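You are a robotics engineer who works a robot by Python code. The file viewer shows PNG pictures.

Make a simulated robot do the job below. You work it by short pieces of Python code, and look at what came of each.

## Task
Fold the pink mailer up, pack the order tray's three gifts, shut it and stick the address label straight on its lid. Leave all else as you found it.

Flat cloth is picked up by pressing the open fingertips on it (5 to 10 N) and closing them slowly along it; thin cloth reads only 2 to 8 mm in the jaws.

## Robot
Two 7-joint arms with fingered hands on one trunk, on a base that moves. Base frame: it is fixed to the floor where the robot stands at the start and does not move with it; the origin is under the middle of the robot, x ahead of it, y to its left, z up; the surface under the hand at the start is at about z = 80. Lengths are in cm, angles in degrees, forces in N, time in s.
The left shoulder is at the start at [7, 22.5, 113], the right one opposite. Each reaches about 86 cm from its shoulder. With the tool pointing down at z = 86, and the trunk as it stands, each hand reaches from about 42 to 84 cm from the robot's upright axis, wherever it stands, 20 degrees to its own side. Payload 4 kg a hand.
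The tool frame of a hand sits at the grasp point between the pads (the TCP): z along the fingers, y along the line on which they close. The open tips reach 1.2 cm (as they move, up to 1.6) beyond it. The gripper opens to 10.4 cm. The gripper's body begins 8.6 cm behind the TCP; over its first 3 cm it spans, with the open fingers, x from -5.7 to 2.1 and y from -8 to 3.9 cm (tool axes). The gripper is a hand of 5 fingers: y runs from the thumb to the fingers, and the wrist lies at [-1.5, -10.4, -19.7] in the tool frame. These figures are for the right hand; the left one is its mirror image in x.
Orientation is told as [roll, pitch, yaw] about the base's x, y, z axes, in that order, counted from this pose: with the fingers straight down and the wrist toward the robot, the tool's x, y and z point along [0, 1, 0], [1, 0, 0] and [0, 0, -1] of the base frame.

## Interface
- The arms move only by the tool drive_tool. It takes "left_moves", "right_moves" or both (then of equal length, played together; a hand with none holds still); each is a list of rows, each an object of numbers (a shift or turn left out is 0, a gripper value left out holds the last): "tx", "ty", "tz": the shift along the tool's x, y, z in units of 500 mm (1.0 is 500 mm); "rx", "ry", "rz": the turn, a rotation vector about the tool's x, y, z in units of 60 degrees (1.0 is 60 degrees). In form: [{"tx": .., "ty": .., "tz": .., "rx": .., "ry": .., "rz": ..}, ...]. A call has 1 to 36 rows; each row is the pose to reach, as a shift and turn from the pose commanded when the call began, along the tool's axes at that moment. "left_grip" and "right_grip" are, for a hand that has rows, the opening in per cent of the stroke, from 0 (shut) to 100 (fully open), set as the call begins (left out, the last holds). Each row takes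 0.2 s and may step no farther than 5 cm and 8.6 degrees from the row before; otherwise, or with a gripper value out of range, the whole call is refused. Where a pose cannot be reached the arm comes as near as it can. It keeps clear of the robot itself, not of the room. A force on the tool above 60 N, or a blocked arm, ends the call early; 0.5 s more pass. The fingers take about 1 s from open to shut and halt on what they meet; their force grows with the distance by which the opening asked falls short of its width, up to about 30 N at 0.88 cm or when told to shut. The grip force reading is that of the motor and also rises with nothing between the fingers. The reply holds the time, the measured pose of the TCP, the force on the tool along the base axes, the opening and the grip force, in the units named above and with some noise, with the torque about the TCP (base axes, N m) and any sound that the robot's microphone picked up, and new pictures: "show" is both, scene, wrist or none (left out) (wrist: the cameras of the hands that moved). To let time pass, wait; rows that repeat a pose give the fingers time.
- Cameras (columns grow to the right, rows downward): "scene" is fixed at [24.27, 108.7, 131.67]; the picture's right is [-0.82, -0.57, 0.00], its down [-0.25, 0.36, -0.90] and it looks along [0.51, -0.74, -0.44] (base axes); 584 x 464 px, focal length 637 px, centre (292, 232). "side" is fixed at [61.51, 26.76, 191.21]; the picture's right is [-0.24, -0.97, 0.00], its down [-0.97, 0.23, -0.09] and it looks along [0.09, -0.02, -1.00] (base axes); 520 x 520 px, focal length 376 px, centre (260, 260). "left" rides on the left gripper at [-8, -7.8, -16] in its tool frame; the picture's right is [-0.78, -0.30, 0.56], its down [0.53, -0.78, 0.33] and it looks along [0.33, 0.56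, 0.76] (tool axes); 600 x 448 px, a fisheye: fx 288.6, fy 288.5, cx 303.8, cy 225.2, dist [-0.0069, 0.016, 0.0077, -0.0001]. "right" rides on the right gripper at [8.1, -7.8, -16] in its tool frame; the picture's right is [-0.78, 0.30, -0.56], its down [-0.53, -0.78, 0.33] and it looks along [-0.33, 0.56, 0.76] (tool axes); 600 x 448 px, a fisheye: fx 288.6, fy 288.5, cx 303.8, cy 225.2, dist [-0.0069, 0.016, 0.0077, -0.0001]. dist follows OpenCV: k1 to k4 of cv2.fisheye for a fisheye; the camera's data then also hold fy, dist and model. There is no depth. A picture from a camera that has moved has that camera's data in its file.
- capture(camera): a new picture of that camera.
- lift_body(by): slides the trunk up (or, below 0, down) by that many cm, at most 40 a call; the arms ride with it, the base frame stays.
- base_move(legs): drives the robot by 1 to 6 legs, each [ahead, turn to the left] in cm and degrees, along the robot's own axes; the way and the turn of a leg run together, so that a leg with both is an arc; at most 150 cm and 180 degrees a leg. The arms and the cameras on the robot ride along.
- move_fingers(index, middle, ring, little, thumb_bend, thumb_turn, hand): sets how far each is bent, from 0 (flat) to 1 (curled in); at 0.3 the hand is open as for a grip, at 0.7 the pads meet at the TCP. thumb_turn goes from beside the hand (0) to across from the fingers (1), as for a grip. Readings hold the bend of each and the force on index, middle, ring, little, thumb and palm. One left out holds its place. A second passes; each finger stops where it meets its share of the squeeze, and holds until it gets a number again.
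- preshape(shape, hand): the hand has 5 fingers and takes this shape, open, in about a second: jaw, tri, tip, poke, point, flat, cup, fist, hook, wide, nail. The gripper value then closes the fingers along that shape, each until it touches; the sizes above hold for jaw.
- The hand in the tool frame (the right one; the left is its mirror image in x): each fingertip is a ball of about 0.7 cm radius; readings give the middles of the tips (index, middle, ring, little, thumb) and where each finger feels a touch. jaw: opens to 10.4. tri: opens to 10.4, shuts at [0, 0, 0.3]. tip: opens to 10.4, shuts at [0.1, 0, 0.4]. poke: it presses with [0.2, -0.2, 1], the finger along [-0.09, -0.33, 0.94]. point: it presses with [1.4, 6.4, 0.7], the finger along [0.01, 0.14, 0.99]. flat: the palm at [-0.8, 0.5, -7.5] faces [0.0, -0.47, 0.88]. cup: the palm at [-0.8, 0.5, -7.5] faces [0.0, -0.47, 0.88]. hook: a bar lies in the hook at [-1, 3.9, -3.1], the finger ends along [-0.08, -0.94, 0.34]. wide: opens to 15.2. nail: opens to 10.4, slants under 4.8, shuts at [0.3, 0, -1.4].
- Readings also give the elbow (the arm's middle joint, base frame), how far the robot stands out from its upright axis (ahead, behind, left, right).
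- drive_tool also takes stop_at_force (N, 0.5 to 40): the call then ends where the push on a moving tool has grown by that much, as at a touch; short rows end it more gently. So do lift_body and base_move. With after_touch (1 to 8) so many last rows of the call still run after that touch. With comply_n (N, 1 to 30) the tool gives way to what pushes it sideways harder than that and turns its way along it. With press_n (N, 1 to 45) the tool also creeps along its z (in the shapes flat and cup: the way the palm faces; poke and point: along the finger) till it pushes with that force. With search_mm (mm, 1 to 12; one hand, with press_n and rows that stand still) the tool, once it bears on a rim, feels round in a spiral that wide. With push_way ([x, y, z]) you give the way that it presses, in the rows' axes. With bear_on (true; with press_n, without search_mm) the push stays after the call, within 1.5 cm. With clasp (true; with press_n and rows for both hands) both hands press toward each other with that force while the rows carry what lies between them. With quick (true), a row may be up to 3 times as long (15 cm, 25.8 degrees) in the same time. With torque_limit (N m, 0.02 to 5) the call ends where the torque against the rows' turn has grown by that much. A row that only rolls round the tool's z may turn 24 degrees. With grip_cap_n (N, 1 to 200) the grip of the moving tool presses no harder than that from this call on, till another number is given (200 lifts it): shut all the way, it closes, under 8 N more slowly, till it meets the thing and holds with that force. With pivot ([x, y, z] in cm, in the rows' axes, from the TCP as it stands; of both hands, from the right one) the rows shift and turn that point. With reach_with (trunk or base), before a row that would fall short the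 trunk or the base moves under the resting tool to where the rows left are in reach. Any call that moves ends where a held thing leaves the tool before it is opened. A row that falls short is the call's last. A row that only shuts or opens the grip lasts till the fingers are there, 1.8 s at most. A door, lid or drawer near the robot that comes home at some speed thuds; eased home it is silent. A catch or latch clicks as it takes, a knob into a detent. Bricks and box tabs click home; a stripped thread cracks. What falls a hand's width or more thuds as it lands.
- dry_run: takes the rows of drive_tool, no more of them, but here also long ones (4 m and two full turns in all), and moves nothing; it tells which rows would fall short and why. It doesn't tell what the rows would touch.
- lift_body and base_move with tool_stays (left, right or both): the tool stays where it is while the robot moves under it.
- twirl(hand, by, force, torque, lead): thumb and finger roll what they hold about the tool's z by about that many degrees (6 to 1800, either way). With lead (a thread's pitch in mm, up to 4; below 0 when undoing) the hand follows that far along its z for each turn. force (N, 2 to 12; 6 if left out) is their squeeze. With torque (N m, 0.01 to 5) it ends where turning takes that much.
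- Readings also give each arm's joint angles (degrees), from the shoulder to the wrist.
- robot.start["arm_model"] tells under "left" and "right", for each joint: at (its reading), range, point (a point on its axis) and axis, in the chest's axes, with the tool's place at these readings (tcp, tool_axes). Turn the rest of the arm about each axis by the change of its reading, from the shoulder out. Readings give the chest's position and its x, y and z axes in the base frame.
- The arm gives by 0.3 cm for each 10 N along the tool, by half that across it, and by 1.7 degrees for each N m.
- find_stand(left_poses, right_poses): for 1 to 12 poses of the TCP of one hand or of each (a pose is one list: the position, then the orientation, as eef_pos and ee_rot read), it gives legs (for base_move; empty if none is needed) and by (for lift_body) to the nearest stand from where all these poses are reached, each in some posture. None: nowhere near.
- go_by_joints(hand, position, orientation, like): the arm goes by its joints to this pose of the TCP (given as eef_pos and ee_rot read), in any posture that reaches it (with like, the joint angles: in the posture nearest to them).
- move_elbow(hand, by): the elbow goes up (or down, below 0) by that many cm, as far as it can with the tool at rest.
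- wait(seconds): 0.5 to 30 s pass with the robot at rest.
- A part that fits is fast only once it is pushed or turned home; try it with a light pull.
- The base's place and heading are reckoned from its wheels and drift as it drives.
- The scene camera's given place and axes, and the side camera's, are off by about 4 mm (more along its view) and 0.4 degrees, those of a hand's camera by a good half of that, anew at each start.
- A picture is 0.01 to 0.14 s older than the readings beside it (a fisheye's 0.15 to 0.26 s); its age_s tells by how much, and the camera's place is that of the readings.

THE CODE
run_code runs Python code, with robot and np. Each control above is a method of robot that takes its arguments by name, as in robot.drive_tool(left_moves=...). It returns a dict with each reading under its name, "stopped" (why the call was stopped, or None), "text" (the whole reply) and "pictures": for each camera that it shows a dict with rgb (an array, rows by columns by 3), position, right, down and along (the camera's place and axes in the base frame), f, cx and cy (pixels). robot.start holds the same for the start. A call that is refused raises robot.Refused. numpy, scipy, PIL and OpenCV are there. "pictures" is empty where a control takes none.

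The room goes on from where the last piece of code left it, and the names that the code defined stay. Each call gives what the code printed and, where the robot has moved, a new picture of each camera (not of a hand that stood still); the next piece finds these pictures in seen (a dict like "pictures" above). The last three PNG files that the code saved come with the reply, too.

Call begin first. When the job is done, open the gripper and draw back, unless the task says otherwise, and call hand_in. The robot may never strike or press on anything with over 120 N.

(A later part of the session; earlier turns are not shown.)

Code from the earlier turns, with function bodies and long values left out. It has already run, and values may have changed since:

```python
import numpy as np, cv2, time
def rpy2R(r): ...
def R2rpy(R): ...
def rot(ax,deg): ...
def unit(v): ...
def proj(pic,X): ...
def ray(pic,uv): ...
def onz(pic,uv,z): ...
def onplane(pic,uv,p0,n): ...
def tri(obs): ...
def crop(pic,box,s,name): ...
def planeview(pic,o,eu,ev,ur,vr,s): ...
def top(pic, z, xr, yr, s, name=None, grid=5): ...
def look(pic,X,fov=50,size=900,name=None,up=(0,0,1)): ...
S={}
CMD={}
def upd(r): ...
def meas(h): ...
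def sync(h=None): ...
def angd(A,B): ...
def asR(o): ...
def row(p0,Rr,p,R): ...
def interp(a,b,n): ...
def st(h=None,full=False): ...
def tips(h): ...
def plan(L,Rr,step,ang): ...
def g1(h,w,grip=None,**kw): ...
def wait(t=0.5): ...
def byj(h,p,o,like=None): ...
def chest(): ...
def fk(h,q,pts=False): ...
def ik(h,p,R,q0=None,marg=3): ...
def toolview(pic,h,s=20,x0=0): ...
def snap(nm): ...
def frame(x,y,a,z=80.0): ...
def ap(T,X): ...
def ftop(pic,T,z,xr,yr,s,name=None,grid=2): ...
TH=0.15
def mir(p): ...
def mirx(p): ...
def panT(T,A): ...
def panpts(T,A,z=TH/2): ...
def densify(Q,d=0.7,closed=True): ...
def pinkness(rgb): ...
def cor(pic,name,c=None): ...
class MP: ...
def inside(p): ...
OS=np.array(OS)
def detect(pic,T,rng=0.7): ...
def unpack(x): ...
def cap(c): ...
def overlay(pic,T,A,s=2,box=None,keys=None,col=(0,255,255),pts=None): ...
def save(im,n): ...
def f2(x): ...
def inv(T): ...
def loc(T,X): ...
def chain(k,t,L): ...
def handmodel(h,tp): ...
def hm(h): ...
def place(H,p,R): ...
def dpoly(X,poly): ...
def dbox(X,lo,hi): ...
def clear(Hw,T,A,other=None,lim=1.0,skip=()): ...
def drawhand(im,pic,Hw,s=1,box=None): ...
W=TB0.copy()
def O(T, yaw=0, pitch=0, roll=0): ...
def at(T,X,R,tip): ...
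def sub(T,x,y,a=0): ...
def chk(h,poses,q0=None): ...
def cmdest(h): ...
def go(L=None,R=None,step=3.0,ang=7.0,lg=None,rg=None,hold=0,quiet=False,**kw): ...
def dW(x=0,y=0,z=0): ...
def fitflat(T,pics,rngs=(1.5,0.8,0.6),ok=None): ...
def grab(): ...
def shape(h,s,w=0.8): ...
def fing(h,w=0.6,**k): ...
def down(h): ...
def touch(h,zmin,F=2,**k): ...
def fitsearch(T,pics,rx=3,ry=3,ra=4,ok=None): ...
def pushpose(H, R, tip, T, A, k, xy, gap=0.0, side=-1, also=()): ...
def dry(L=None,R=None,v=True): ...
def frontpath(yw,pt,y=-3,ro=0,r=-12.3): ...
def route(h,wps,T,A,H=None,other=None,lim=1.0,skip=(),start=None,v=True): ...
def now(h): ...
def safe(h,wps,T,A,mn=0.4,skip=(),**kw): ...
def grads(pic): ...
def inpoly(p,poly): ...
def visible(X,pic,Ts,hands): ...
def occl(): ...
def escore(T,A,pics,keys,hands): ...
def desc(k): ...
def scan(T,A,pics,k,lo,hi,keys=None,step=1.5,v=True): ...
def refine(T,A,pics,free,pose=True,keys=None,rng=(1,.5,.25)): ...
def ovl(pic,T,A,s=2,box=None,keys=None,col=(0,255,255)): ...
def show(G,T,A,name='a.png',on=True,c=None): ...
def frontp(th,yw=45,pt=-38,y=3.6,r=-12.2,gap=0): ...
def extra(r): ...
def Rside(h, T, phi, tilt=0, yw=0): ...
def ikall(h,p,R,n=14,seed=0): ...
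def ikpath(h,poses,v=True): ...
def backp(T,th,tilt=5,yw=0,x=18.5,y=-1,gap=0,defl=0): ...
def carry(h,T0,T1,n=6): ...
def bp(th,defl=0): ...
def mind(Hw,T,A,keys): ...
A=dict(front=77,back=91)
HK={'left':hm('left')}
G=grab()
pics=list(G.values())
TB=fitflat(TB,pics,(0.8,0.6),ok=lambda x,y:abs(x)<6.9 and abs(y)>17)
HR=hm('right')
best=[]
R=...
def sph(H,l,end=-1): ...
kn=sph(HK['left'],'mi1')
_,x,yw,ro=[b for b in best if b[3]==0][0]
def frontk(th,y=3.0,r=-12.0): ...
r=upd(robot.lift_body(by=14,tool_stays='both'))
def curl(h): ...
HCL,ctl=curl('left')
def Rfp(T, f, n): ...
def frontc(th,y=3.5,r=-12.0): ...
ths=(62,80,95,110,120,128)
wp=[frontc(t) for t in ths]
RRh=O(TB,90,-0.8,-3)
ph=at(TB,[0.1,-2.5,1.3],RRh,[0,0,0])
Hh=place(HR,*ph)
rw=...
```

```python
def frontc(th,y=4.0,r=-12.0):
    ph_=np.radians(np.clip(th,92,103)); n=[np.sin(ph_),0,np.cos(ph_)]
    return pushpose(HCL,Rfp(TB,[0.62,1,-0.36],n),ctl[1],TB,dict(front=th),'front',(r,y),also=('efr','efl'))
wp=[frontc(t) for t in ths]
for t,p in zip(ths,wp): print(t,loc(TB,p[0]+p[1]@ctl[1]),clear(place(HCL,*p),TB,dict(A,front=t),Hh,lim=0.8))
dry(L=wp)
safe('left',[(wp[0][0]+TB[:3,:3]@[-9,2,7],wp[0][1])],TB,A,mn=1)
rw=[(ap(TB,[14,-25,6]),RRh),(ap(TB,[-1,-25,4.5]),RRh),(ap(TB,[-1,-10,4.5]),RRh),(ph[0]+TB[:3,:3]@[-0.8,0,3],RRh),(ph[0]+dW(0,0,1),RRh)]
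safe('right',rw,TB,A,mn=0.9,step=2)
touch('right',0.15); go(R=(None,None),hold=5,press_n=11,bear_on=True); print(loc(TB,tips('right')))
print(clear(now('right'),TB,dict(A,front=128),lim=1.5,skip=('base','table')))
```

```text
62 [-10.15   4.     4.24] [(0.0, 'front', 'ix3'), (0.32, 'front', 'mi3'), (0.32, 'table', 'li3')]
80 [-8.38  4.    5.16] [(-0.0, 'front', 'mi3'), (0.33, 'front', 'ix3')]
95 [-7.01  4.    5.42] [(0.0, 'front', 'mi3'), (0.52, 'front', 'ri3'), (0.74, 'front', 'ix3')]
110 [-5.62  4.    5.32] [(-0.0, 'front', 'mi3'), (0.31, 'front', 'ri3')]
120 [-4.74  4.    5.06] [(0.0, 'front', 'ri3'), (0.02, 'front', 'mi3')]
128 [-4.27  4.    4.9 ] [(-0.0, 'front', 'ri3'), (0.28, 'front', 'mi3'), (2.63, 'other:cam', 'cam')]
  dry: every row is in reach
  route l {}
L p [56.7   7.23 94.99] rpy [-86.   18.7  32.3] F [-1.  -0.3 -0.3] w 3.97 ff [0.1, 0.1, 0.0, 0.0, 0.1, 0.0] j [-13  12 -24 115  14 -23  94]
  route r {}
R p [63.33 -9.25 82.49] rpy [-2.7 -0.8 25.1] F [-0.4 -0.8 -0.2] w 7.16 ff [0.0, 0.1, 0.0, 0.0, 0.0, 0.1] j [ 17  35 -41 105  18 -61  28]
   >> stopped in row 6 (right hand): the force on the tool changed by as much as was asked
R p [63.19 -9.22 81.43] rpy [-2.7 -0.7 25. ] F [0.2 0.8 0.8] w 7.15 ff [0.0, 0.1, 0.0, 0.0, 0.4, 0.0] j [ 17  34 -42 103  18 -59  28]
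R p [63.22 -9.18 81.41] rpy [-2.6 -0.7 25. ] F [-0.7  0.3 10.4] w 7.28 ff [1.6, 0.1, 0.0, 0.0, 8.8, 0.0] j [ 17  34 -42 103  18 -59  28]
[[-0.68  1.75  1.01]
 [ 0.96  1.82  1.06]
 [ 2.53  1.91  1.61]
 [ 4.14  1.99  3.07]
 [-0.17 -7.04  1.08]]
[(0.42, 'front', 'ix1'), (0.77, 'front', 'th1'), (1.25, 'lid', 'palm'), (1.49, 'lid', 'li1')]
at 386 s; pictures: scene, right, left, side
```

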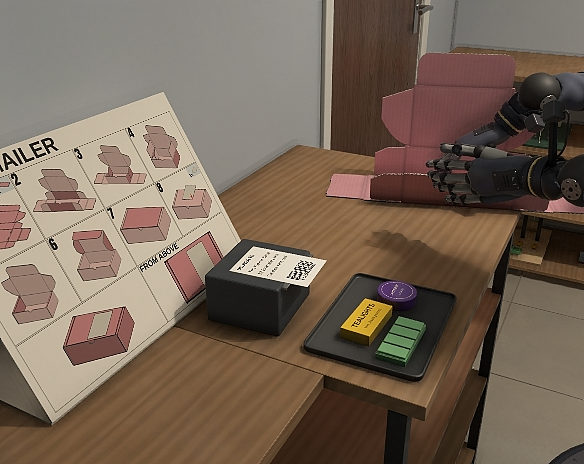

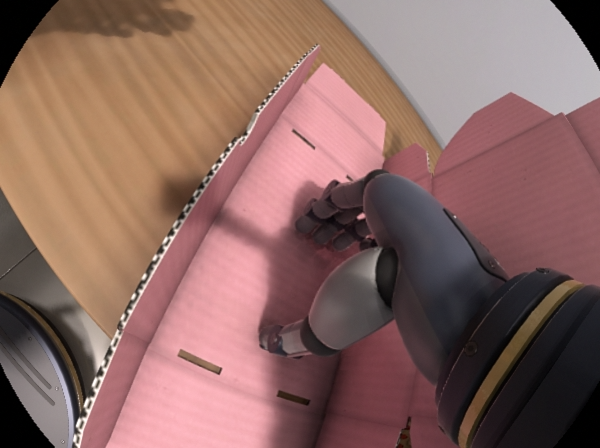

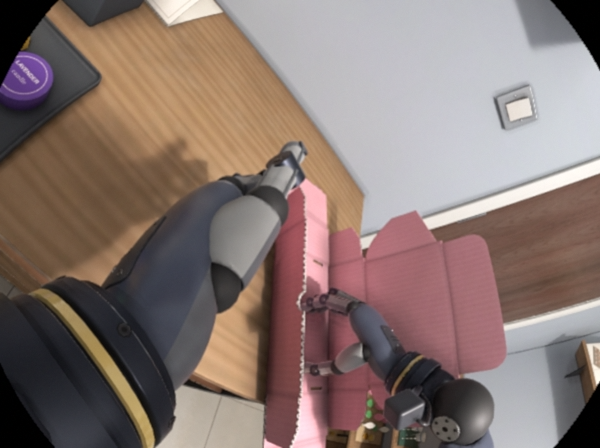

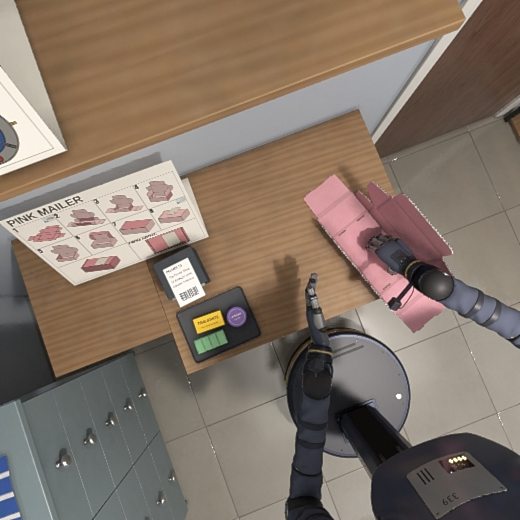

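```python
RRh=O(TB,90,0.6,-3); ph=at(TB,[0.3,3.2,1.3],RRh,[0,0,0])
CMD['right']=cmdest('right'); go(R=[(CMD['right'][0]+dW(0,0,1.5),None),(ph[0]+dW(0,0,1),RRh)],step=1.5,quiet=True)
touch('right',0.15); go(R=(None,None),hold=5,press_n=12,bear_on=True)
wp=[frontc(t) for t in (64,80,90,100,110,118,124)]
print(route('left',wp,None,{},other=now('right'),lim=2))
safe('left',[(wp[0][0]+TB[:3,:3]@[-2,0,1],wp[0][1]),wp[0]],TB,A,mn=0.25,step=1.5)
go(L=wp[1:],step=0.45,ang=3,stop_at_force=10); print(S['right_force'],S['right_finger forces'])
G1=grab(); pics=list(G1.values()); A1=dict(A); A1['front']=scan(TB,A1,pics,'front',110,135,step=1)
go(L=wp[-2::-1],step=0.6,ang=4); wait(0.5)
G=grab(); pics=list(G.values()); TB=fitflat(TB,pics,(0.8,0.6),ok=lambda x,y:abs(x)<6.9 and abs(y)>17); A['front']=scan(TB,A,pics,'front',75,100,step=0.5); show(G,TB,A,c=ap(TB,[-2,0,5]))
```

```text
>> stopped in row 4 (right hand): the force on the tool changed by as much as was asked
R p [68.56 -7.14 81.54] rpy [-2.9  0.3 24.9] F [ 0.3 -0.4  0.6] w 7.16 ff [0.6, 0.1, 0.0, 0.0, 0.0, 0.1] j [ 26  28 -43  91  21 -59  23]
R p [68.7 -7.1 81.5] rpy [-2.9 -0.4 25. ] F [-2.1  0.  11.2] w 7.22 ff [7.0, 0.2, 0.0, 0.0, 4.0, 0.0] j [ 25  28 -42  91  20 -58  23]
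  route l {'table': (0.47, 'li3', 0), 'other': (2.11, 'th1', 5)}
{'table': (0.47, 'li3', 0), 'other': (2.11, 'th1', 5)}
  route l {'table': (0.47, 'li3', 1)}
L p [58.51 -1.76 88.2 ] rpy [-86.1  18.4  32.2] F [ 0.4 -0.4  0.2] w 3.97 ff [0.1, 0.0, 0.0, 0.0, 0.0, 0.0] j [-11  -3 -28  95   6 -11  88]
L p [60.69 -6.81 87.66] rpy [-75.9  10.9  31.1] F [-0.8  4.6  0.3] w 3.97 ff [0.1, 1.7, 1.9, 0.0, 0.0, 0.0] j [  0  -2 -40  89 -29 -20 119]
[-1.7, -1.0, 12.0] [8.6, 0.1, 0.1, 0.0, 3.8, 0.0]
  scan front [(113.0, 187), (121.0, 167), (110.0, 166)] med 159
L p [59.04 -1.96 87.86] rpy [-85.9  18.3  31.8] F [-0.3 -0.5  0.1] w 3.97 ff [0.0, 0.1, 0.0, 0.0, 0.1, 0.0] j [ -6   2 -35  94 -22 -12 124]
fit in W [ -4.89 -11.06] -72.75 [17, 49, 0, 12] 0.3
  scan front [(84.0, 233), (88.0, 215), (91.0, 208)] med 189
at 402 s; pictures: scene, right, left, side, a.png
```

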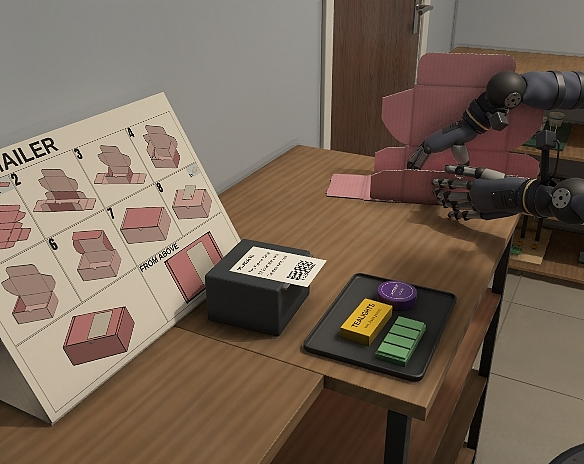

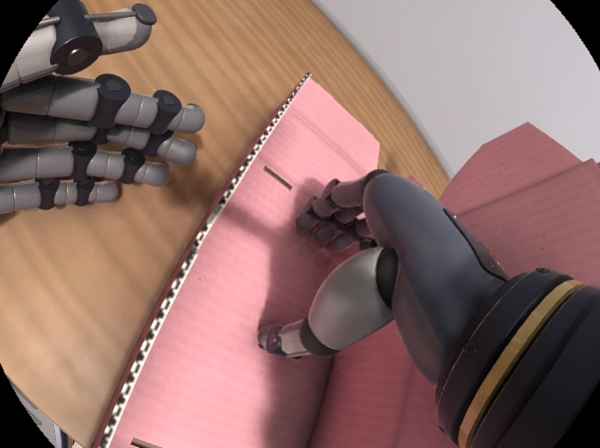

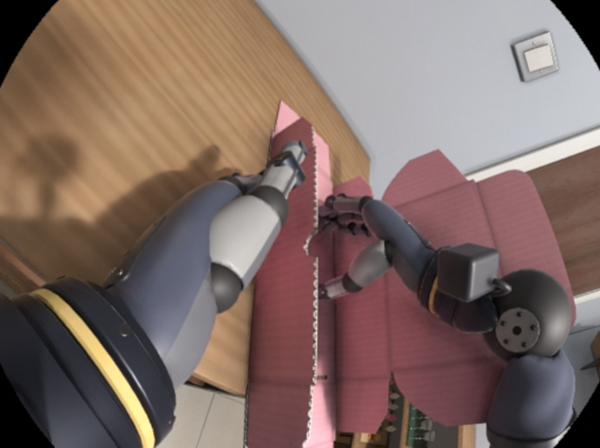

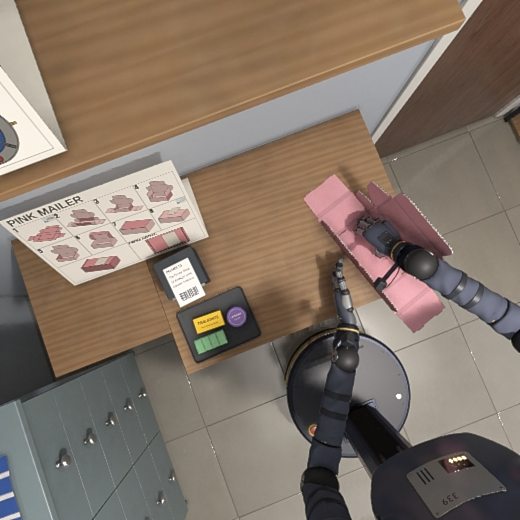

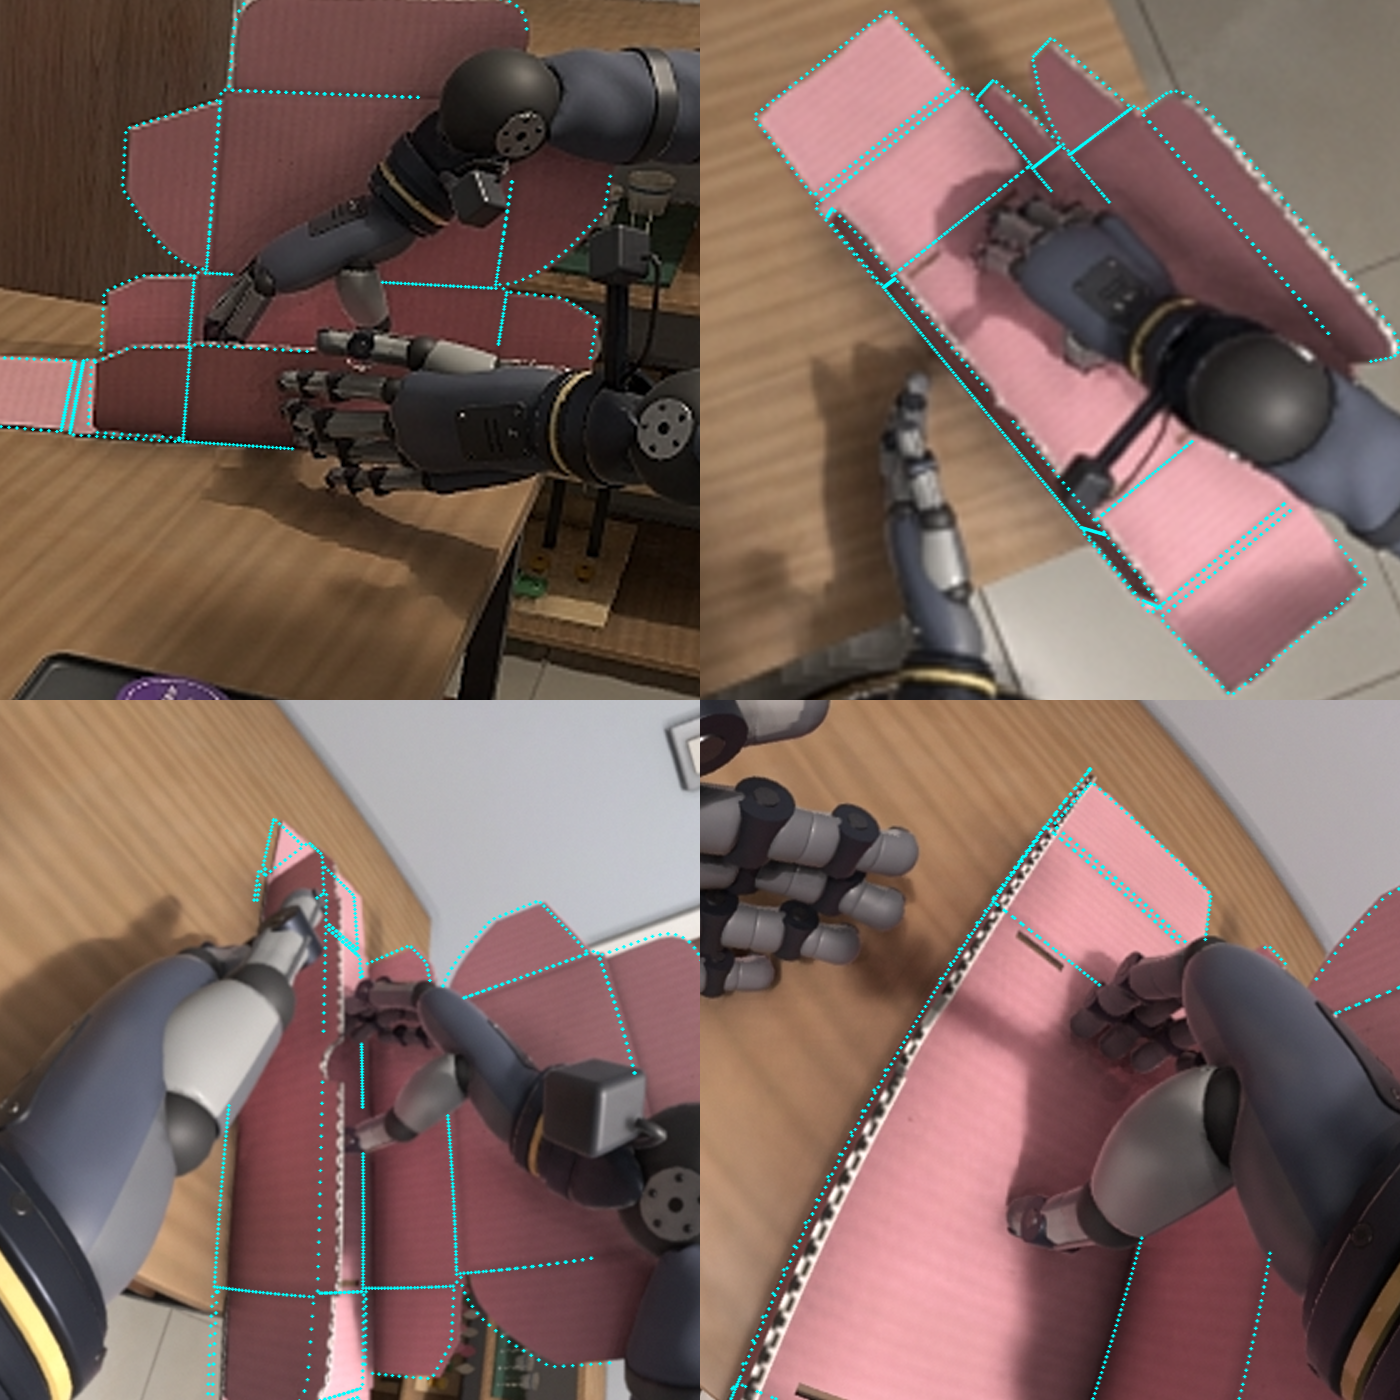

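```python
def ang_px(pic,uv,T,A,k,edge,lo,hi,key=None):
    # angle of crease k at which the edge (two flat points of panel key) passes through the pixel
    key=key or k; best=[]
    for a in np.arange(lo,hi,0.25):
        Tk=panT(T,{**A,k:a})[key]; X=ap(Tk,densify([[*edge[0],TH/2],[*edge[1],TH/2]],0.05,False)); best.append((np.linalg.norm(proj(pic,X)-uv,axis=1).min(),a))
    return round(min(best)[1],1),round(min(best)[0],1)
FE=((-13.8,-10.5),(-13.8,10.5))
for n,uvs in (('right',[(240,163),(195,240),(147,345)]),('left',[(316,200),(315,330)])):
    print(n,[ang_px(G[n],uv,TB,A,'front',FE,70,110) for uv in uvs])
A['front']=88; save(np.hstack([ovl(G['right'],TB,A,2.5,(50,50,350,448)),ovl(G['left'],TB,A,2.5,(200,50,500,448))]),'a.png')
```

```text
right [(np.float64(84.5), np.float64(0.3)), (np.float64(85.2), np.float64(0.1)), (np.float64(86.8), np.float64(0.4))]
left [(np.float64(95.8), np.float64(0.2)), (np.float64(95.0), np.float64(0.3))]
at 402 s; pictures: a.png
```

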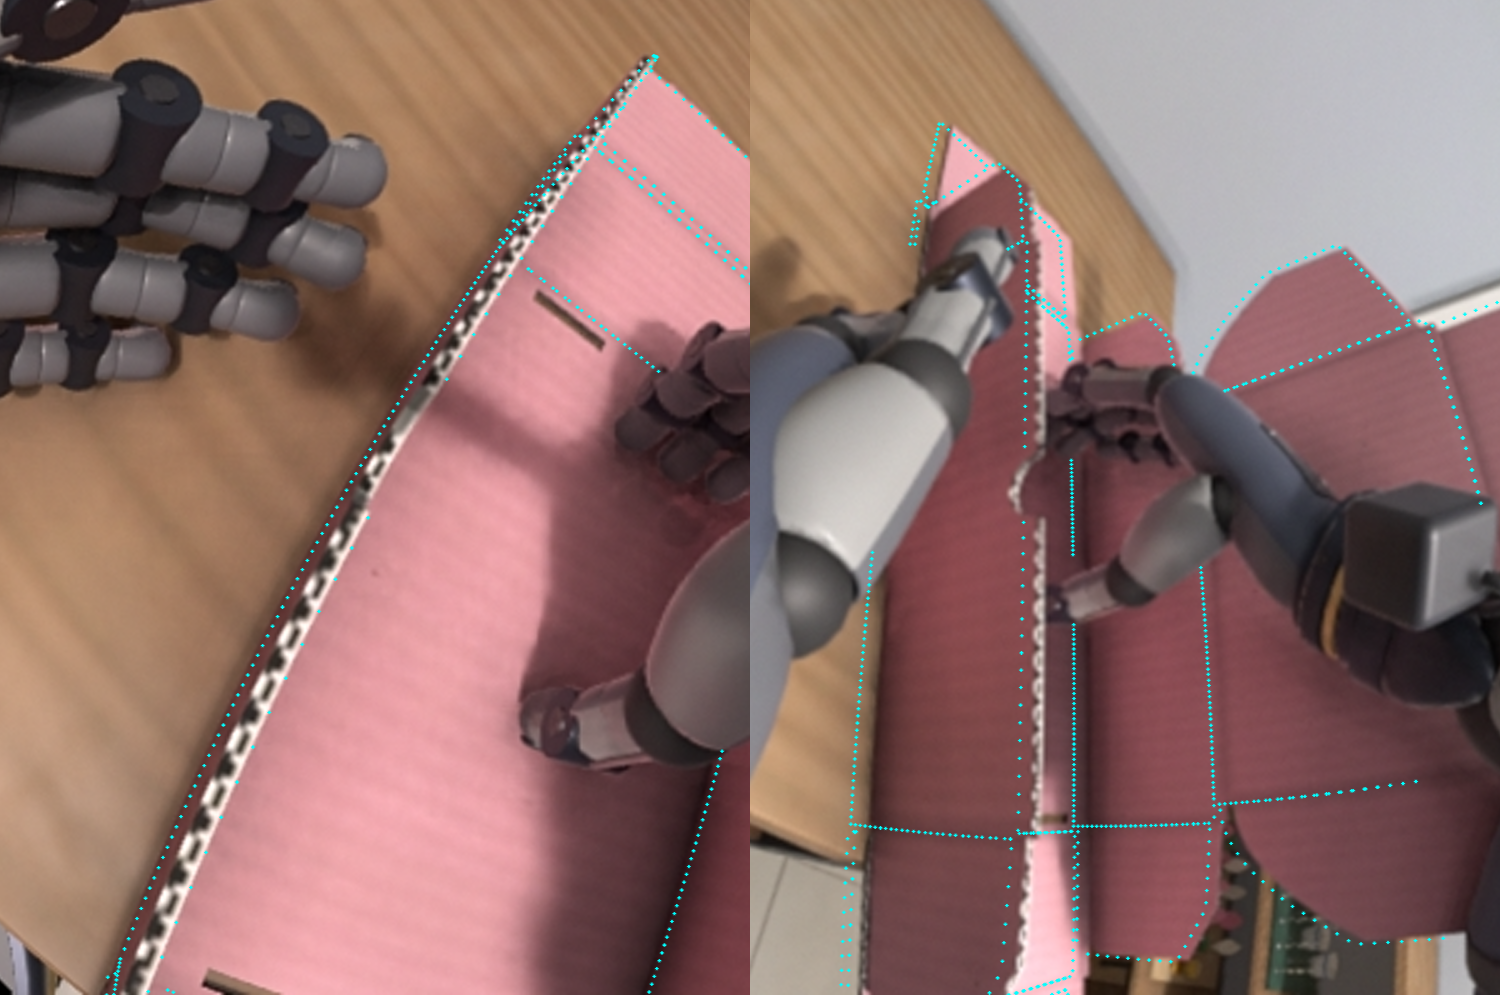

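```python
wp=[frontc(t) for t in (70,85,100,110,118,124,128)]
go(L=wp,step=0.5,ang=3,stop_at_force=10); print(S['right_force'],S['right_finger forces'],loc(TB,tips('left')[1:3]))
go(L=wp[-2::-1],step=0.6,ang=4,quiet=True); go(L=(CMD['left'][0]+TB[:3,:3]@[-7,0,7],None)); wait(1)
G=grab(); pics=list(G.values()); TB=fitflat(TB,pics,(0.8,0.6),ok=lambda x,y:abs(x)<6.9 and abs(y)>17); 
A['front']=88; save(np.hstack([ovl(G['right'],TB,A,2.5,(50,50,350,448)),ovl(G['left'],TB,A,2.5,(200,50,500,448))]),'a.png')
```

```text
L p [60.9  -7.05 87.45] rpy [-76.1  10.7  31.3] F [-2.2  2.1  1.8] w 3.97 ff [0.0, 0.1, 3.5, 0.0, 0.1, 0.0] j [  0  -2 -41  88 -32 -20 122]
[0.9, 1.2, 11.0] [4.2, 0.4, 0.0, 0.1, 7.0, 0.0] [[-4.81  4.53  4.89]
 [-5.51  3.4   3.33]]
L p [56.39  3.98 95.51] rpy [-85.6  18.3  32. ] F [-0.1  0.4  0.1] w 3.97 ff [0.0, 0.0, 0.1, 0.1, 0.1, 0.0] j [ -6  18 -38 115 -16 -25 129]
fit in W [ -4.9  -11.03] -72.76 [18, 51, 0, 13] 0.31
at 411 s; pictures: scene, left, side, a.png
```

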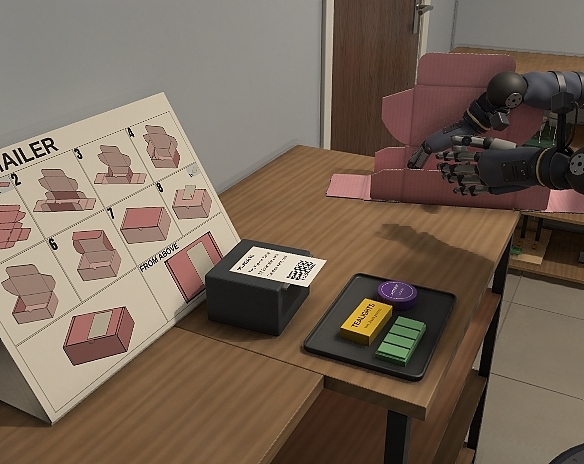

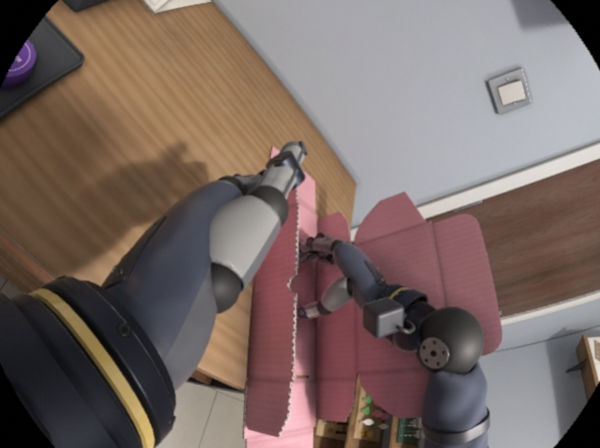

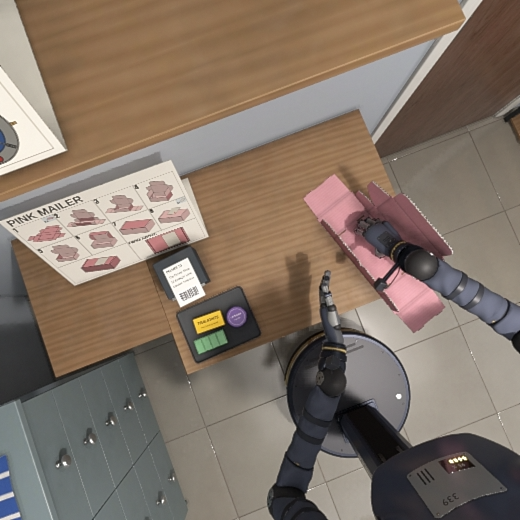

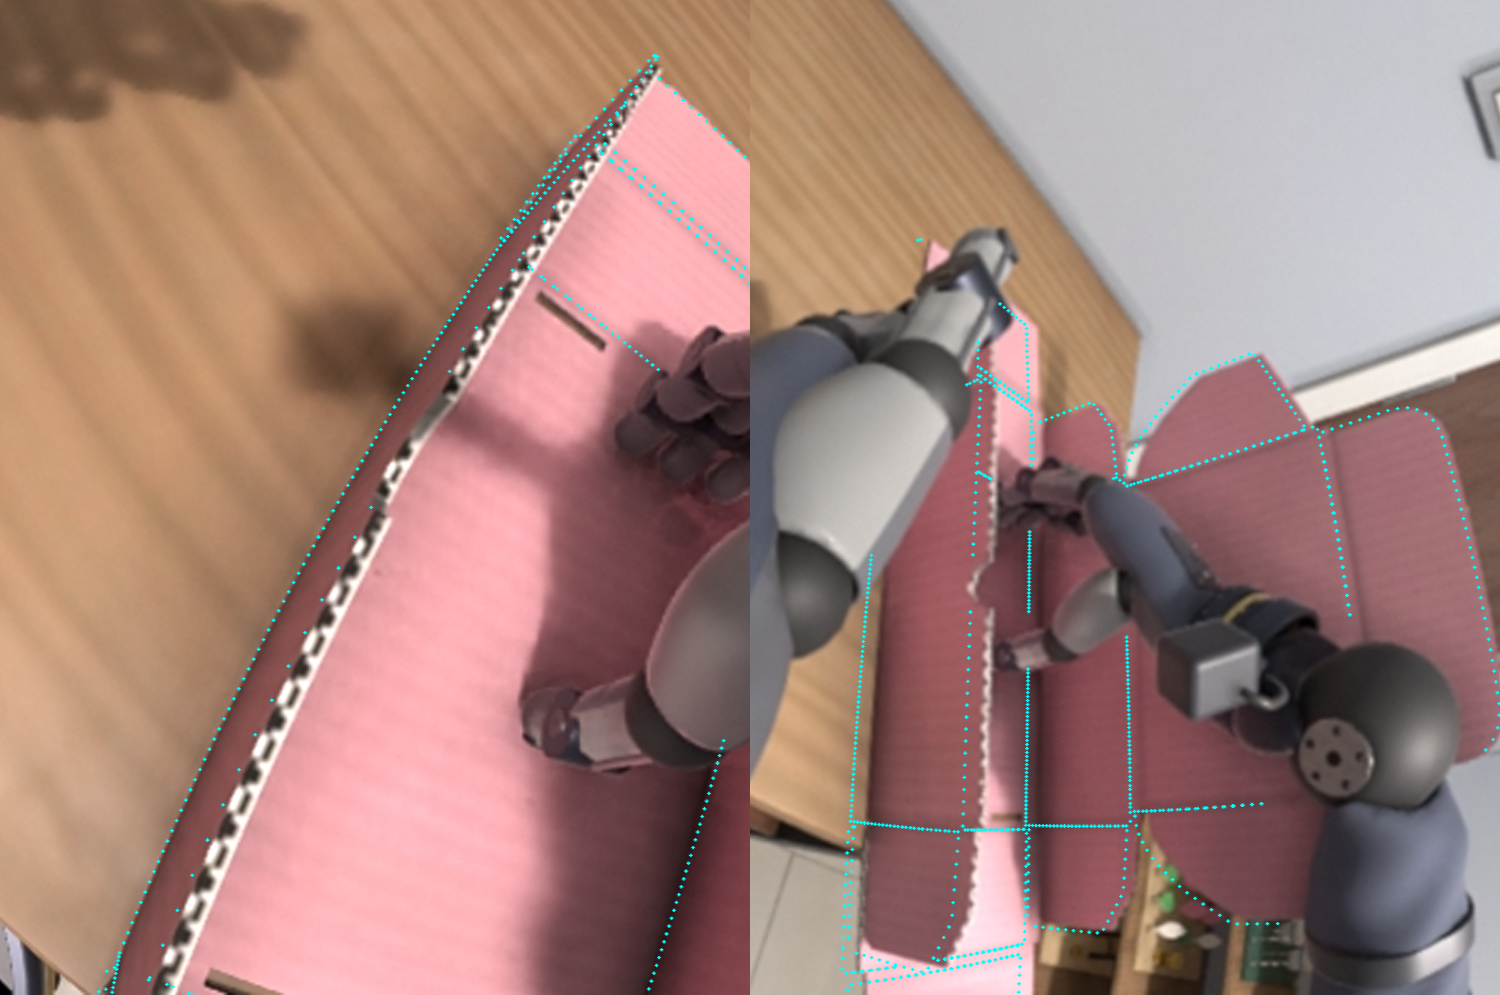

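```python
A=dict(front=90,back=91)
CMD['right']=cmdest('right'); go(R=(CMD['right'][0]+dW(0,0,1.2),None),quiet=True)
RRh=CMD['right'][1]
safe('right',[(ap(TB,[-1,2,4.5]),RRh),(ap(TB,[-1,-25,4.5]),RRh),(ap(TB,[16,-25,6]),RRh),(ap(W,[-24,-42,10]),O(W,40,0))],TB,A,mn=0.8)
go(L=(ap(TB,[-18,8,16]),O(TB,10,-10)),quiet=True)
shape('left','jaw',0); go(L=(None,None),lg=36,hold=4,quiet=True)
R=O(TB,0,0); pa=at(TB,[-6.7,4.0,5.0],R,[0,0,0])
safe('left',[(pa[0]+dW(0,0,7),R),pa],TB,A,mn=0.5,step=2)
G=grab(); show(G,TB,A)
```

```text
route r {}
R p [ 51.04 -41.53  90.1 ] rpy [ 0.   0.4 47.7] F [0.5 0.8 0.1] w 7.23 ff [0.0, 0.0, 0.0, 0.0, 0.0, 0.0] j [ 17 102 -64 105 -27  22  91]
  route l {}
L p [66.55 -0.36 85.01] rpy [  0.    0.  -64.9] F [-0.5  0.8 -0.1] w 3.76 ff [0.0, 0.0, 0.0, 0.0, 0.1, 0.1] j [  92   -3 -144   67   -7   12  114]
at 427 s; pictures: scene, right, left, side, a.png
```

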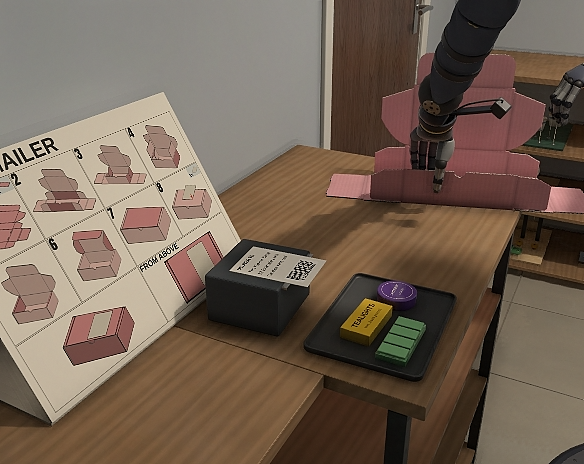

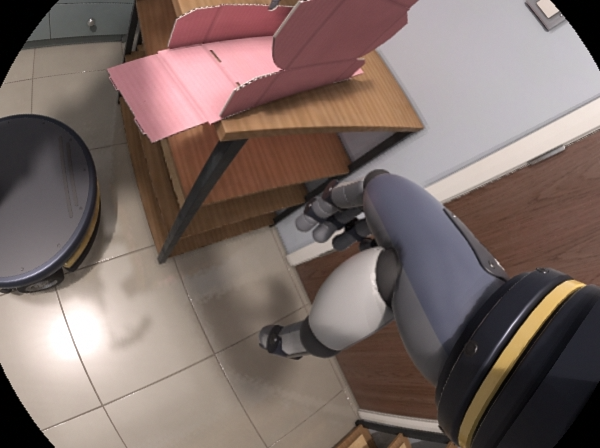

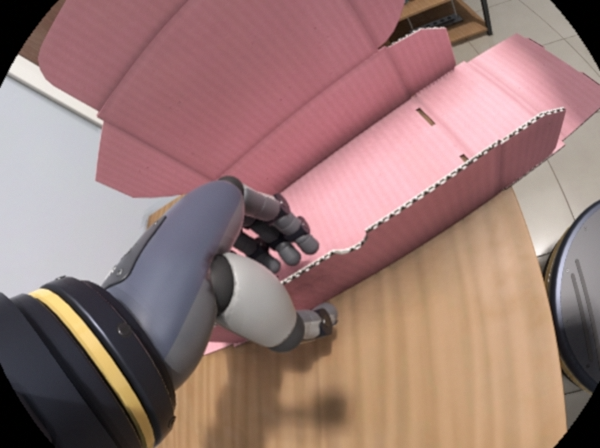

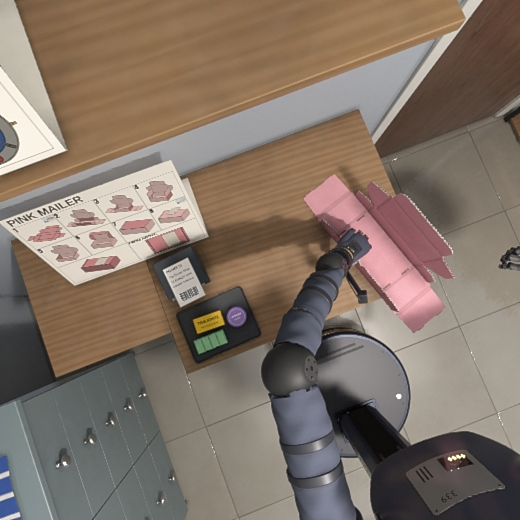

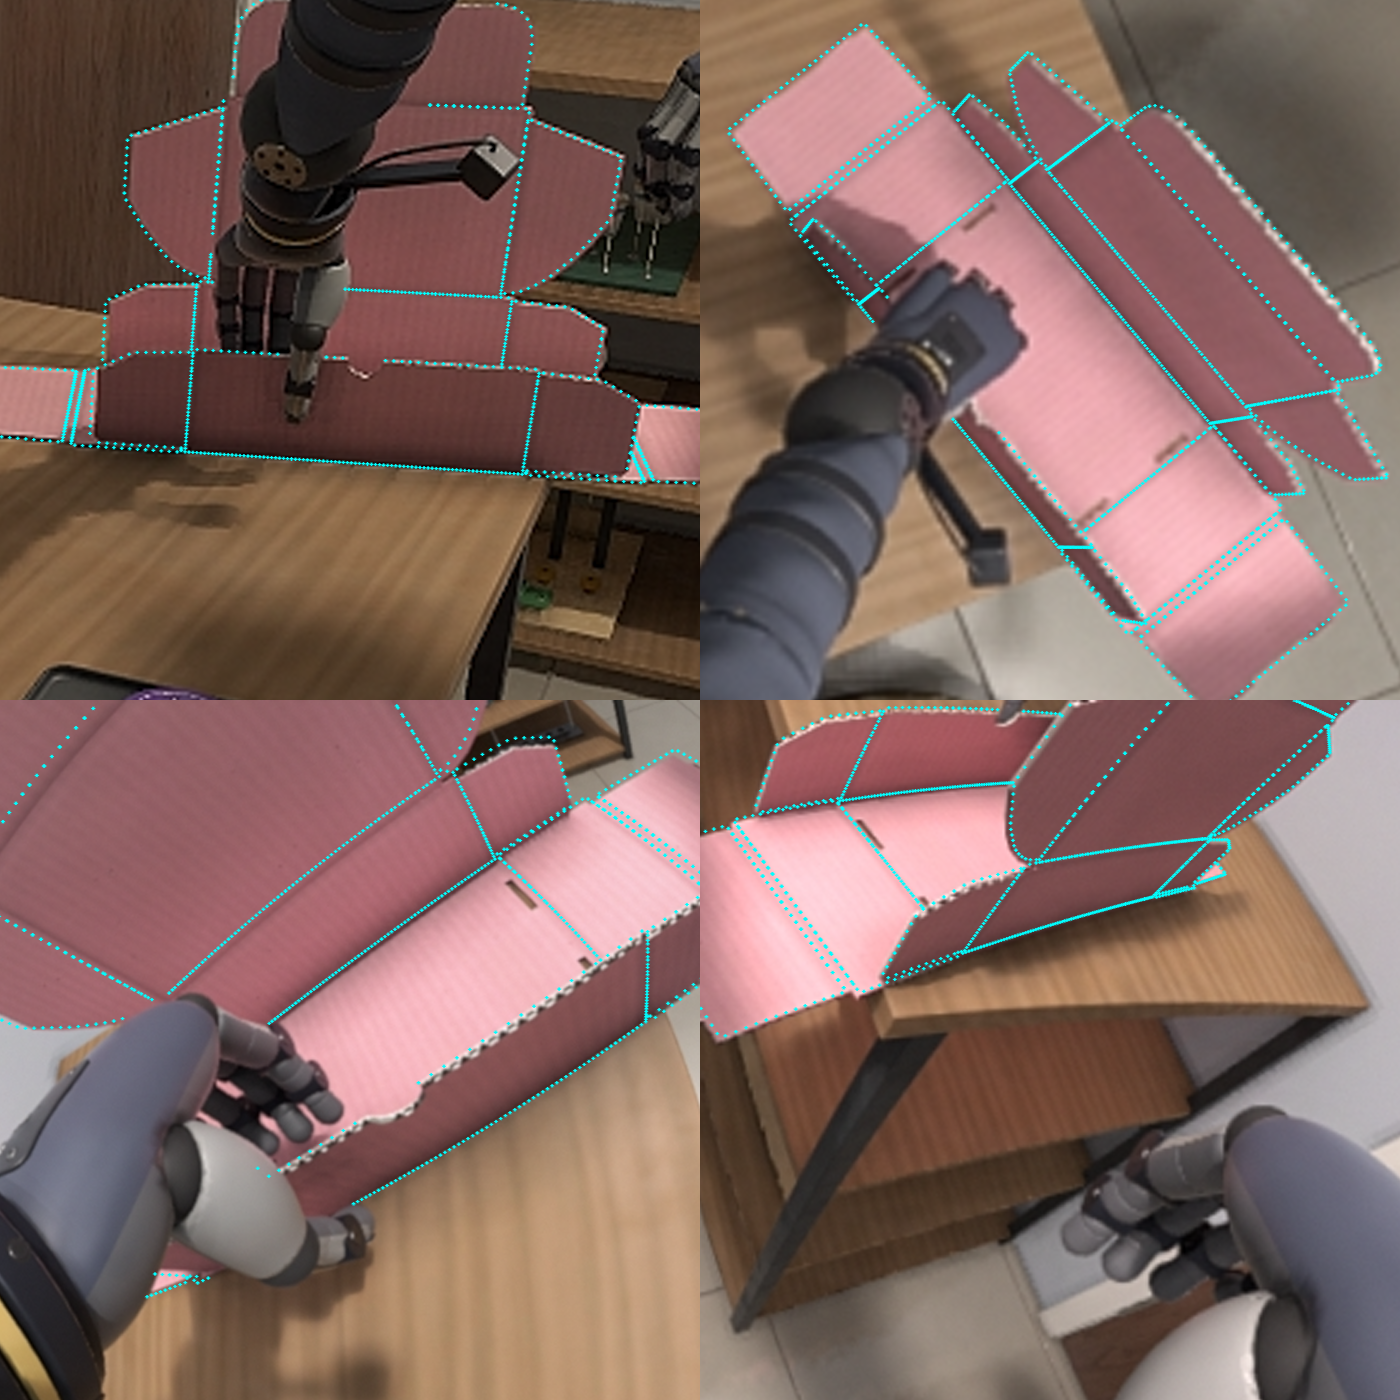

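```python
go(L=(None,None),lg=8,hold=2,grip_cap_n=12,quiet=True); go(L=(None,None),lg=0,hold=4,quiet=True)
Tt=sub(W,-7.5,-1,-30)
wp=carry('left',TB,Tt); wp=[(p+[0,0,0.15],R) for p,R in wp]
if dry(L=wp): go(L=wp,step=0.6,ang=2.0)
go(L=(None,None),lg=36,hold=4,grip_cap_n=200,quiet=True)
go(L=(CMD['left'][0]+dW(0,0,8),None),step=1.5,quiet=True); go(L=(CMD['left'][0]+dW(-4,6,3),None))
side_ok=lambda x,y:abs(x)<6.9 and abs(y)>17
def fitsides(T,pics,ok=side_ok,rx=1.8,ra=10):
    global OS
    keep=OS; OS=OS[[ok(a[0],a[1]) for a in OS]]
    try: return fitsearch(T,pics,rx,rx,ra)
    finally: OS=keep
G=grab(); pics=list(G.values()); TB=fitsides(sub(Tt,0,0,-4),pics); show(G,TB,A)
```

```text
dry: every row is in reach
L p [57.23  7.75 85.27] rpy [  0.2  -0.2 -22.2] F [-0.1  0.4  0.1] w 0.0 ff [6.1, 1.9, 1.9, 0.0, 10.4, 0.0] j [  82   21 -126  106   23  -48   93]
L p [52.49 13.23 96.03] rpy [  0.2  -0.2 -22.2] F [-0.3  0.  -0.9] w 3.57 ff [0.0, 0.0, 0.0, 0.1, 0.0, 0.0] j [ 100   36 -126  130   33  -53   88]
fit in W [-6.63 -0.74] -24.3 [19, 53, 4, 7] 0.41
at 441 s; pictures: scene, left, side, a.png
```

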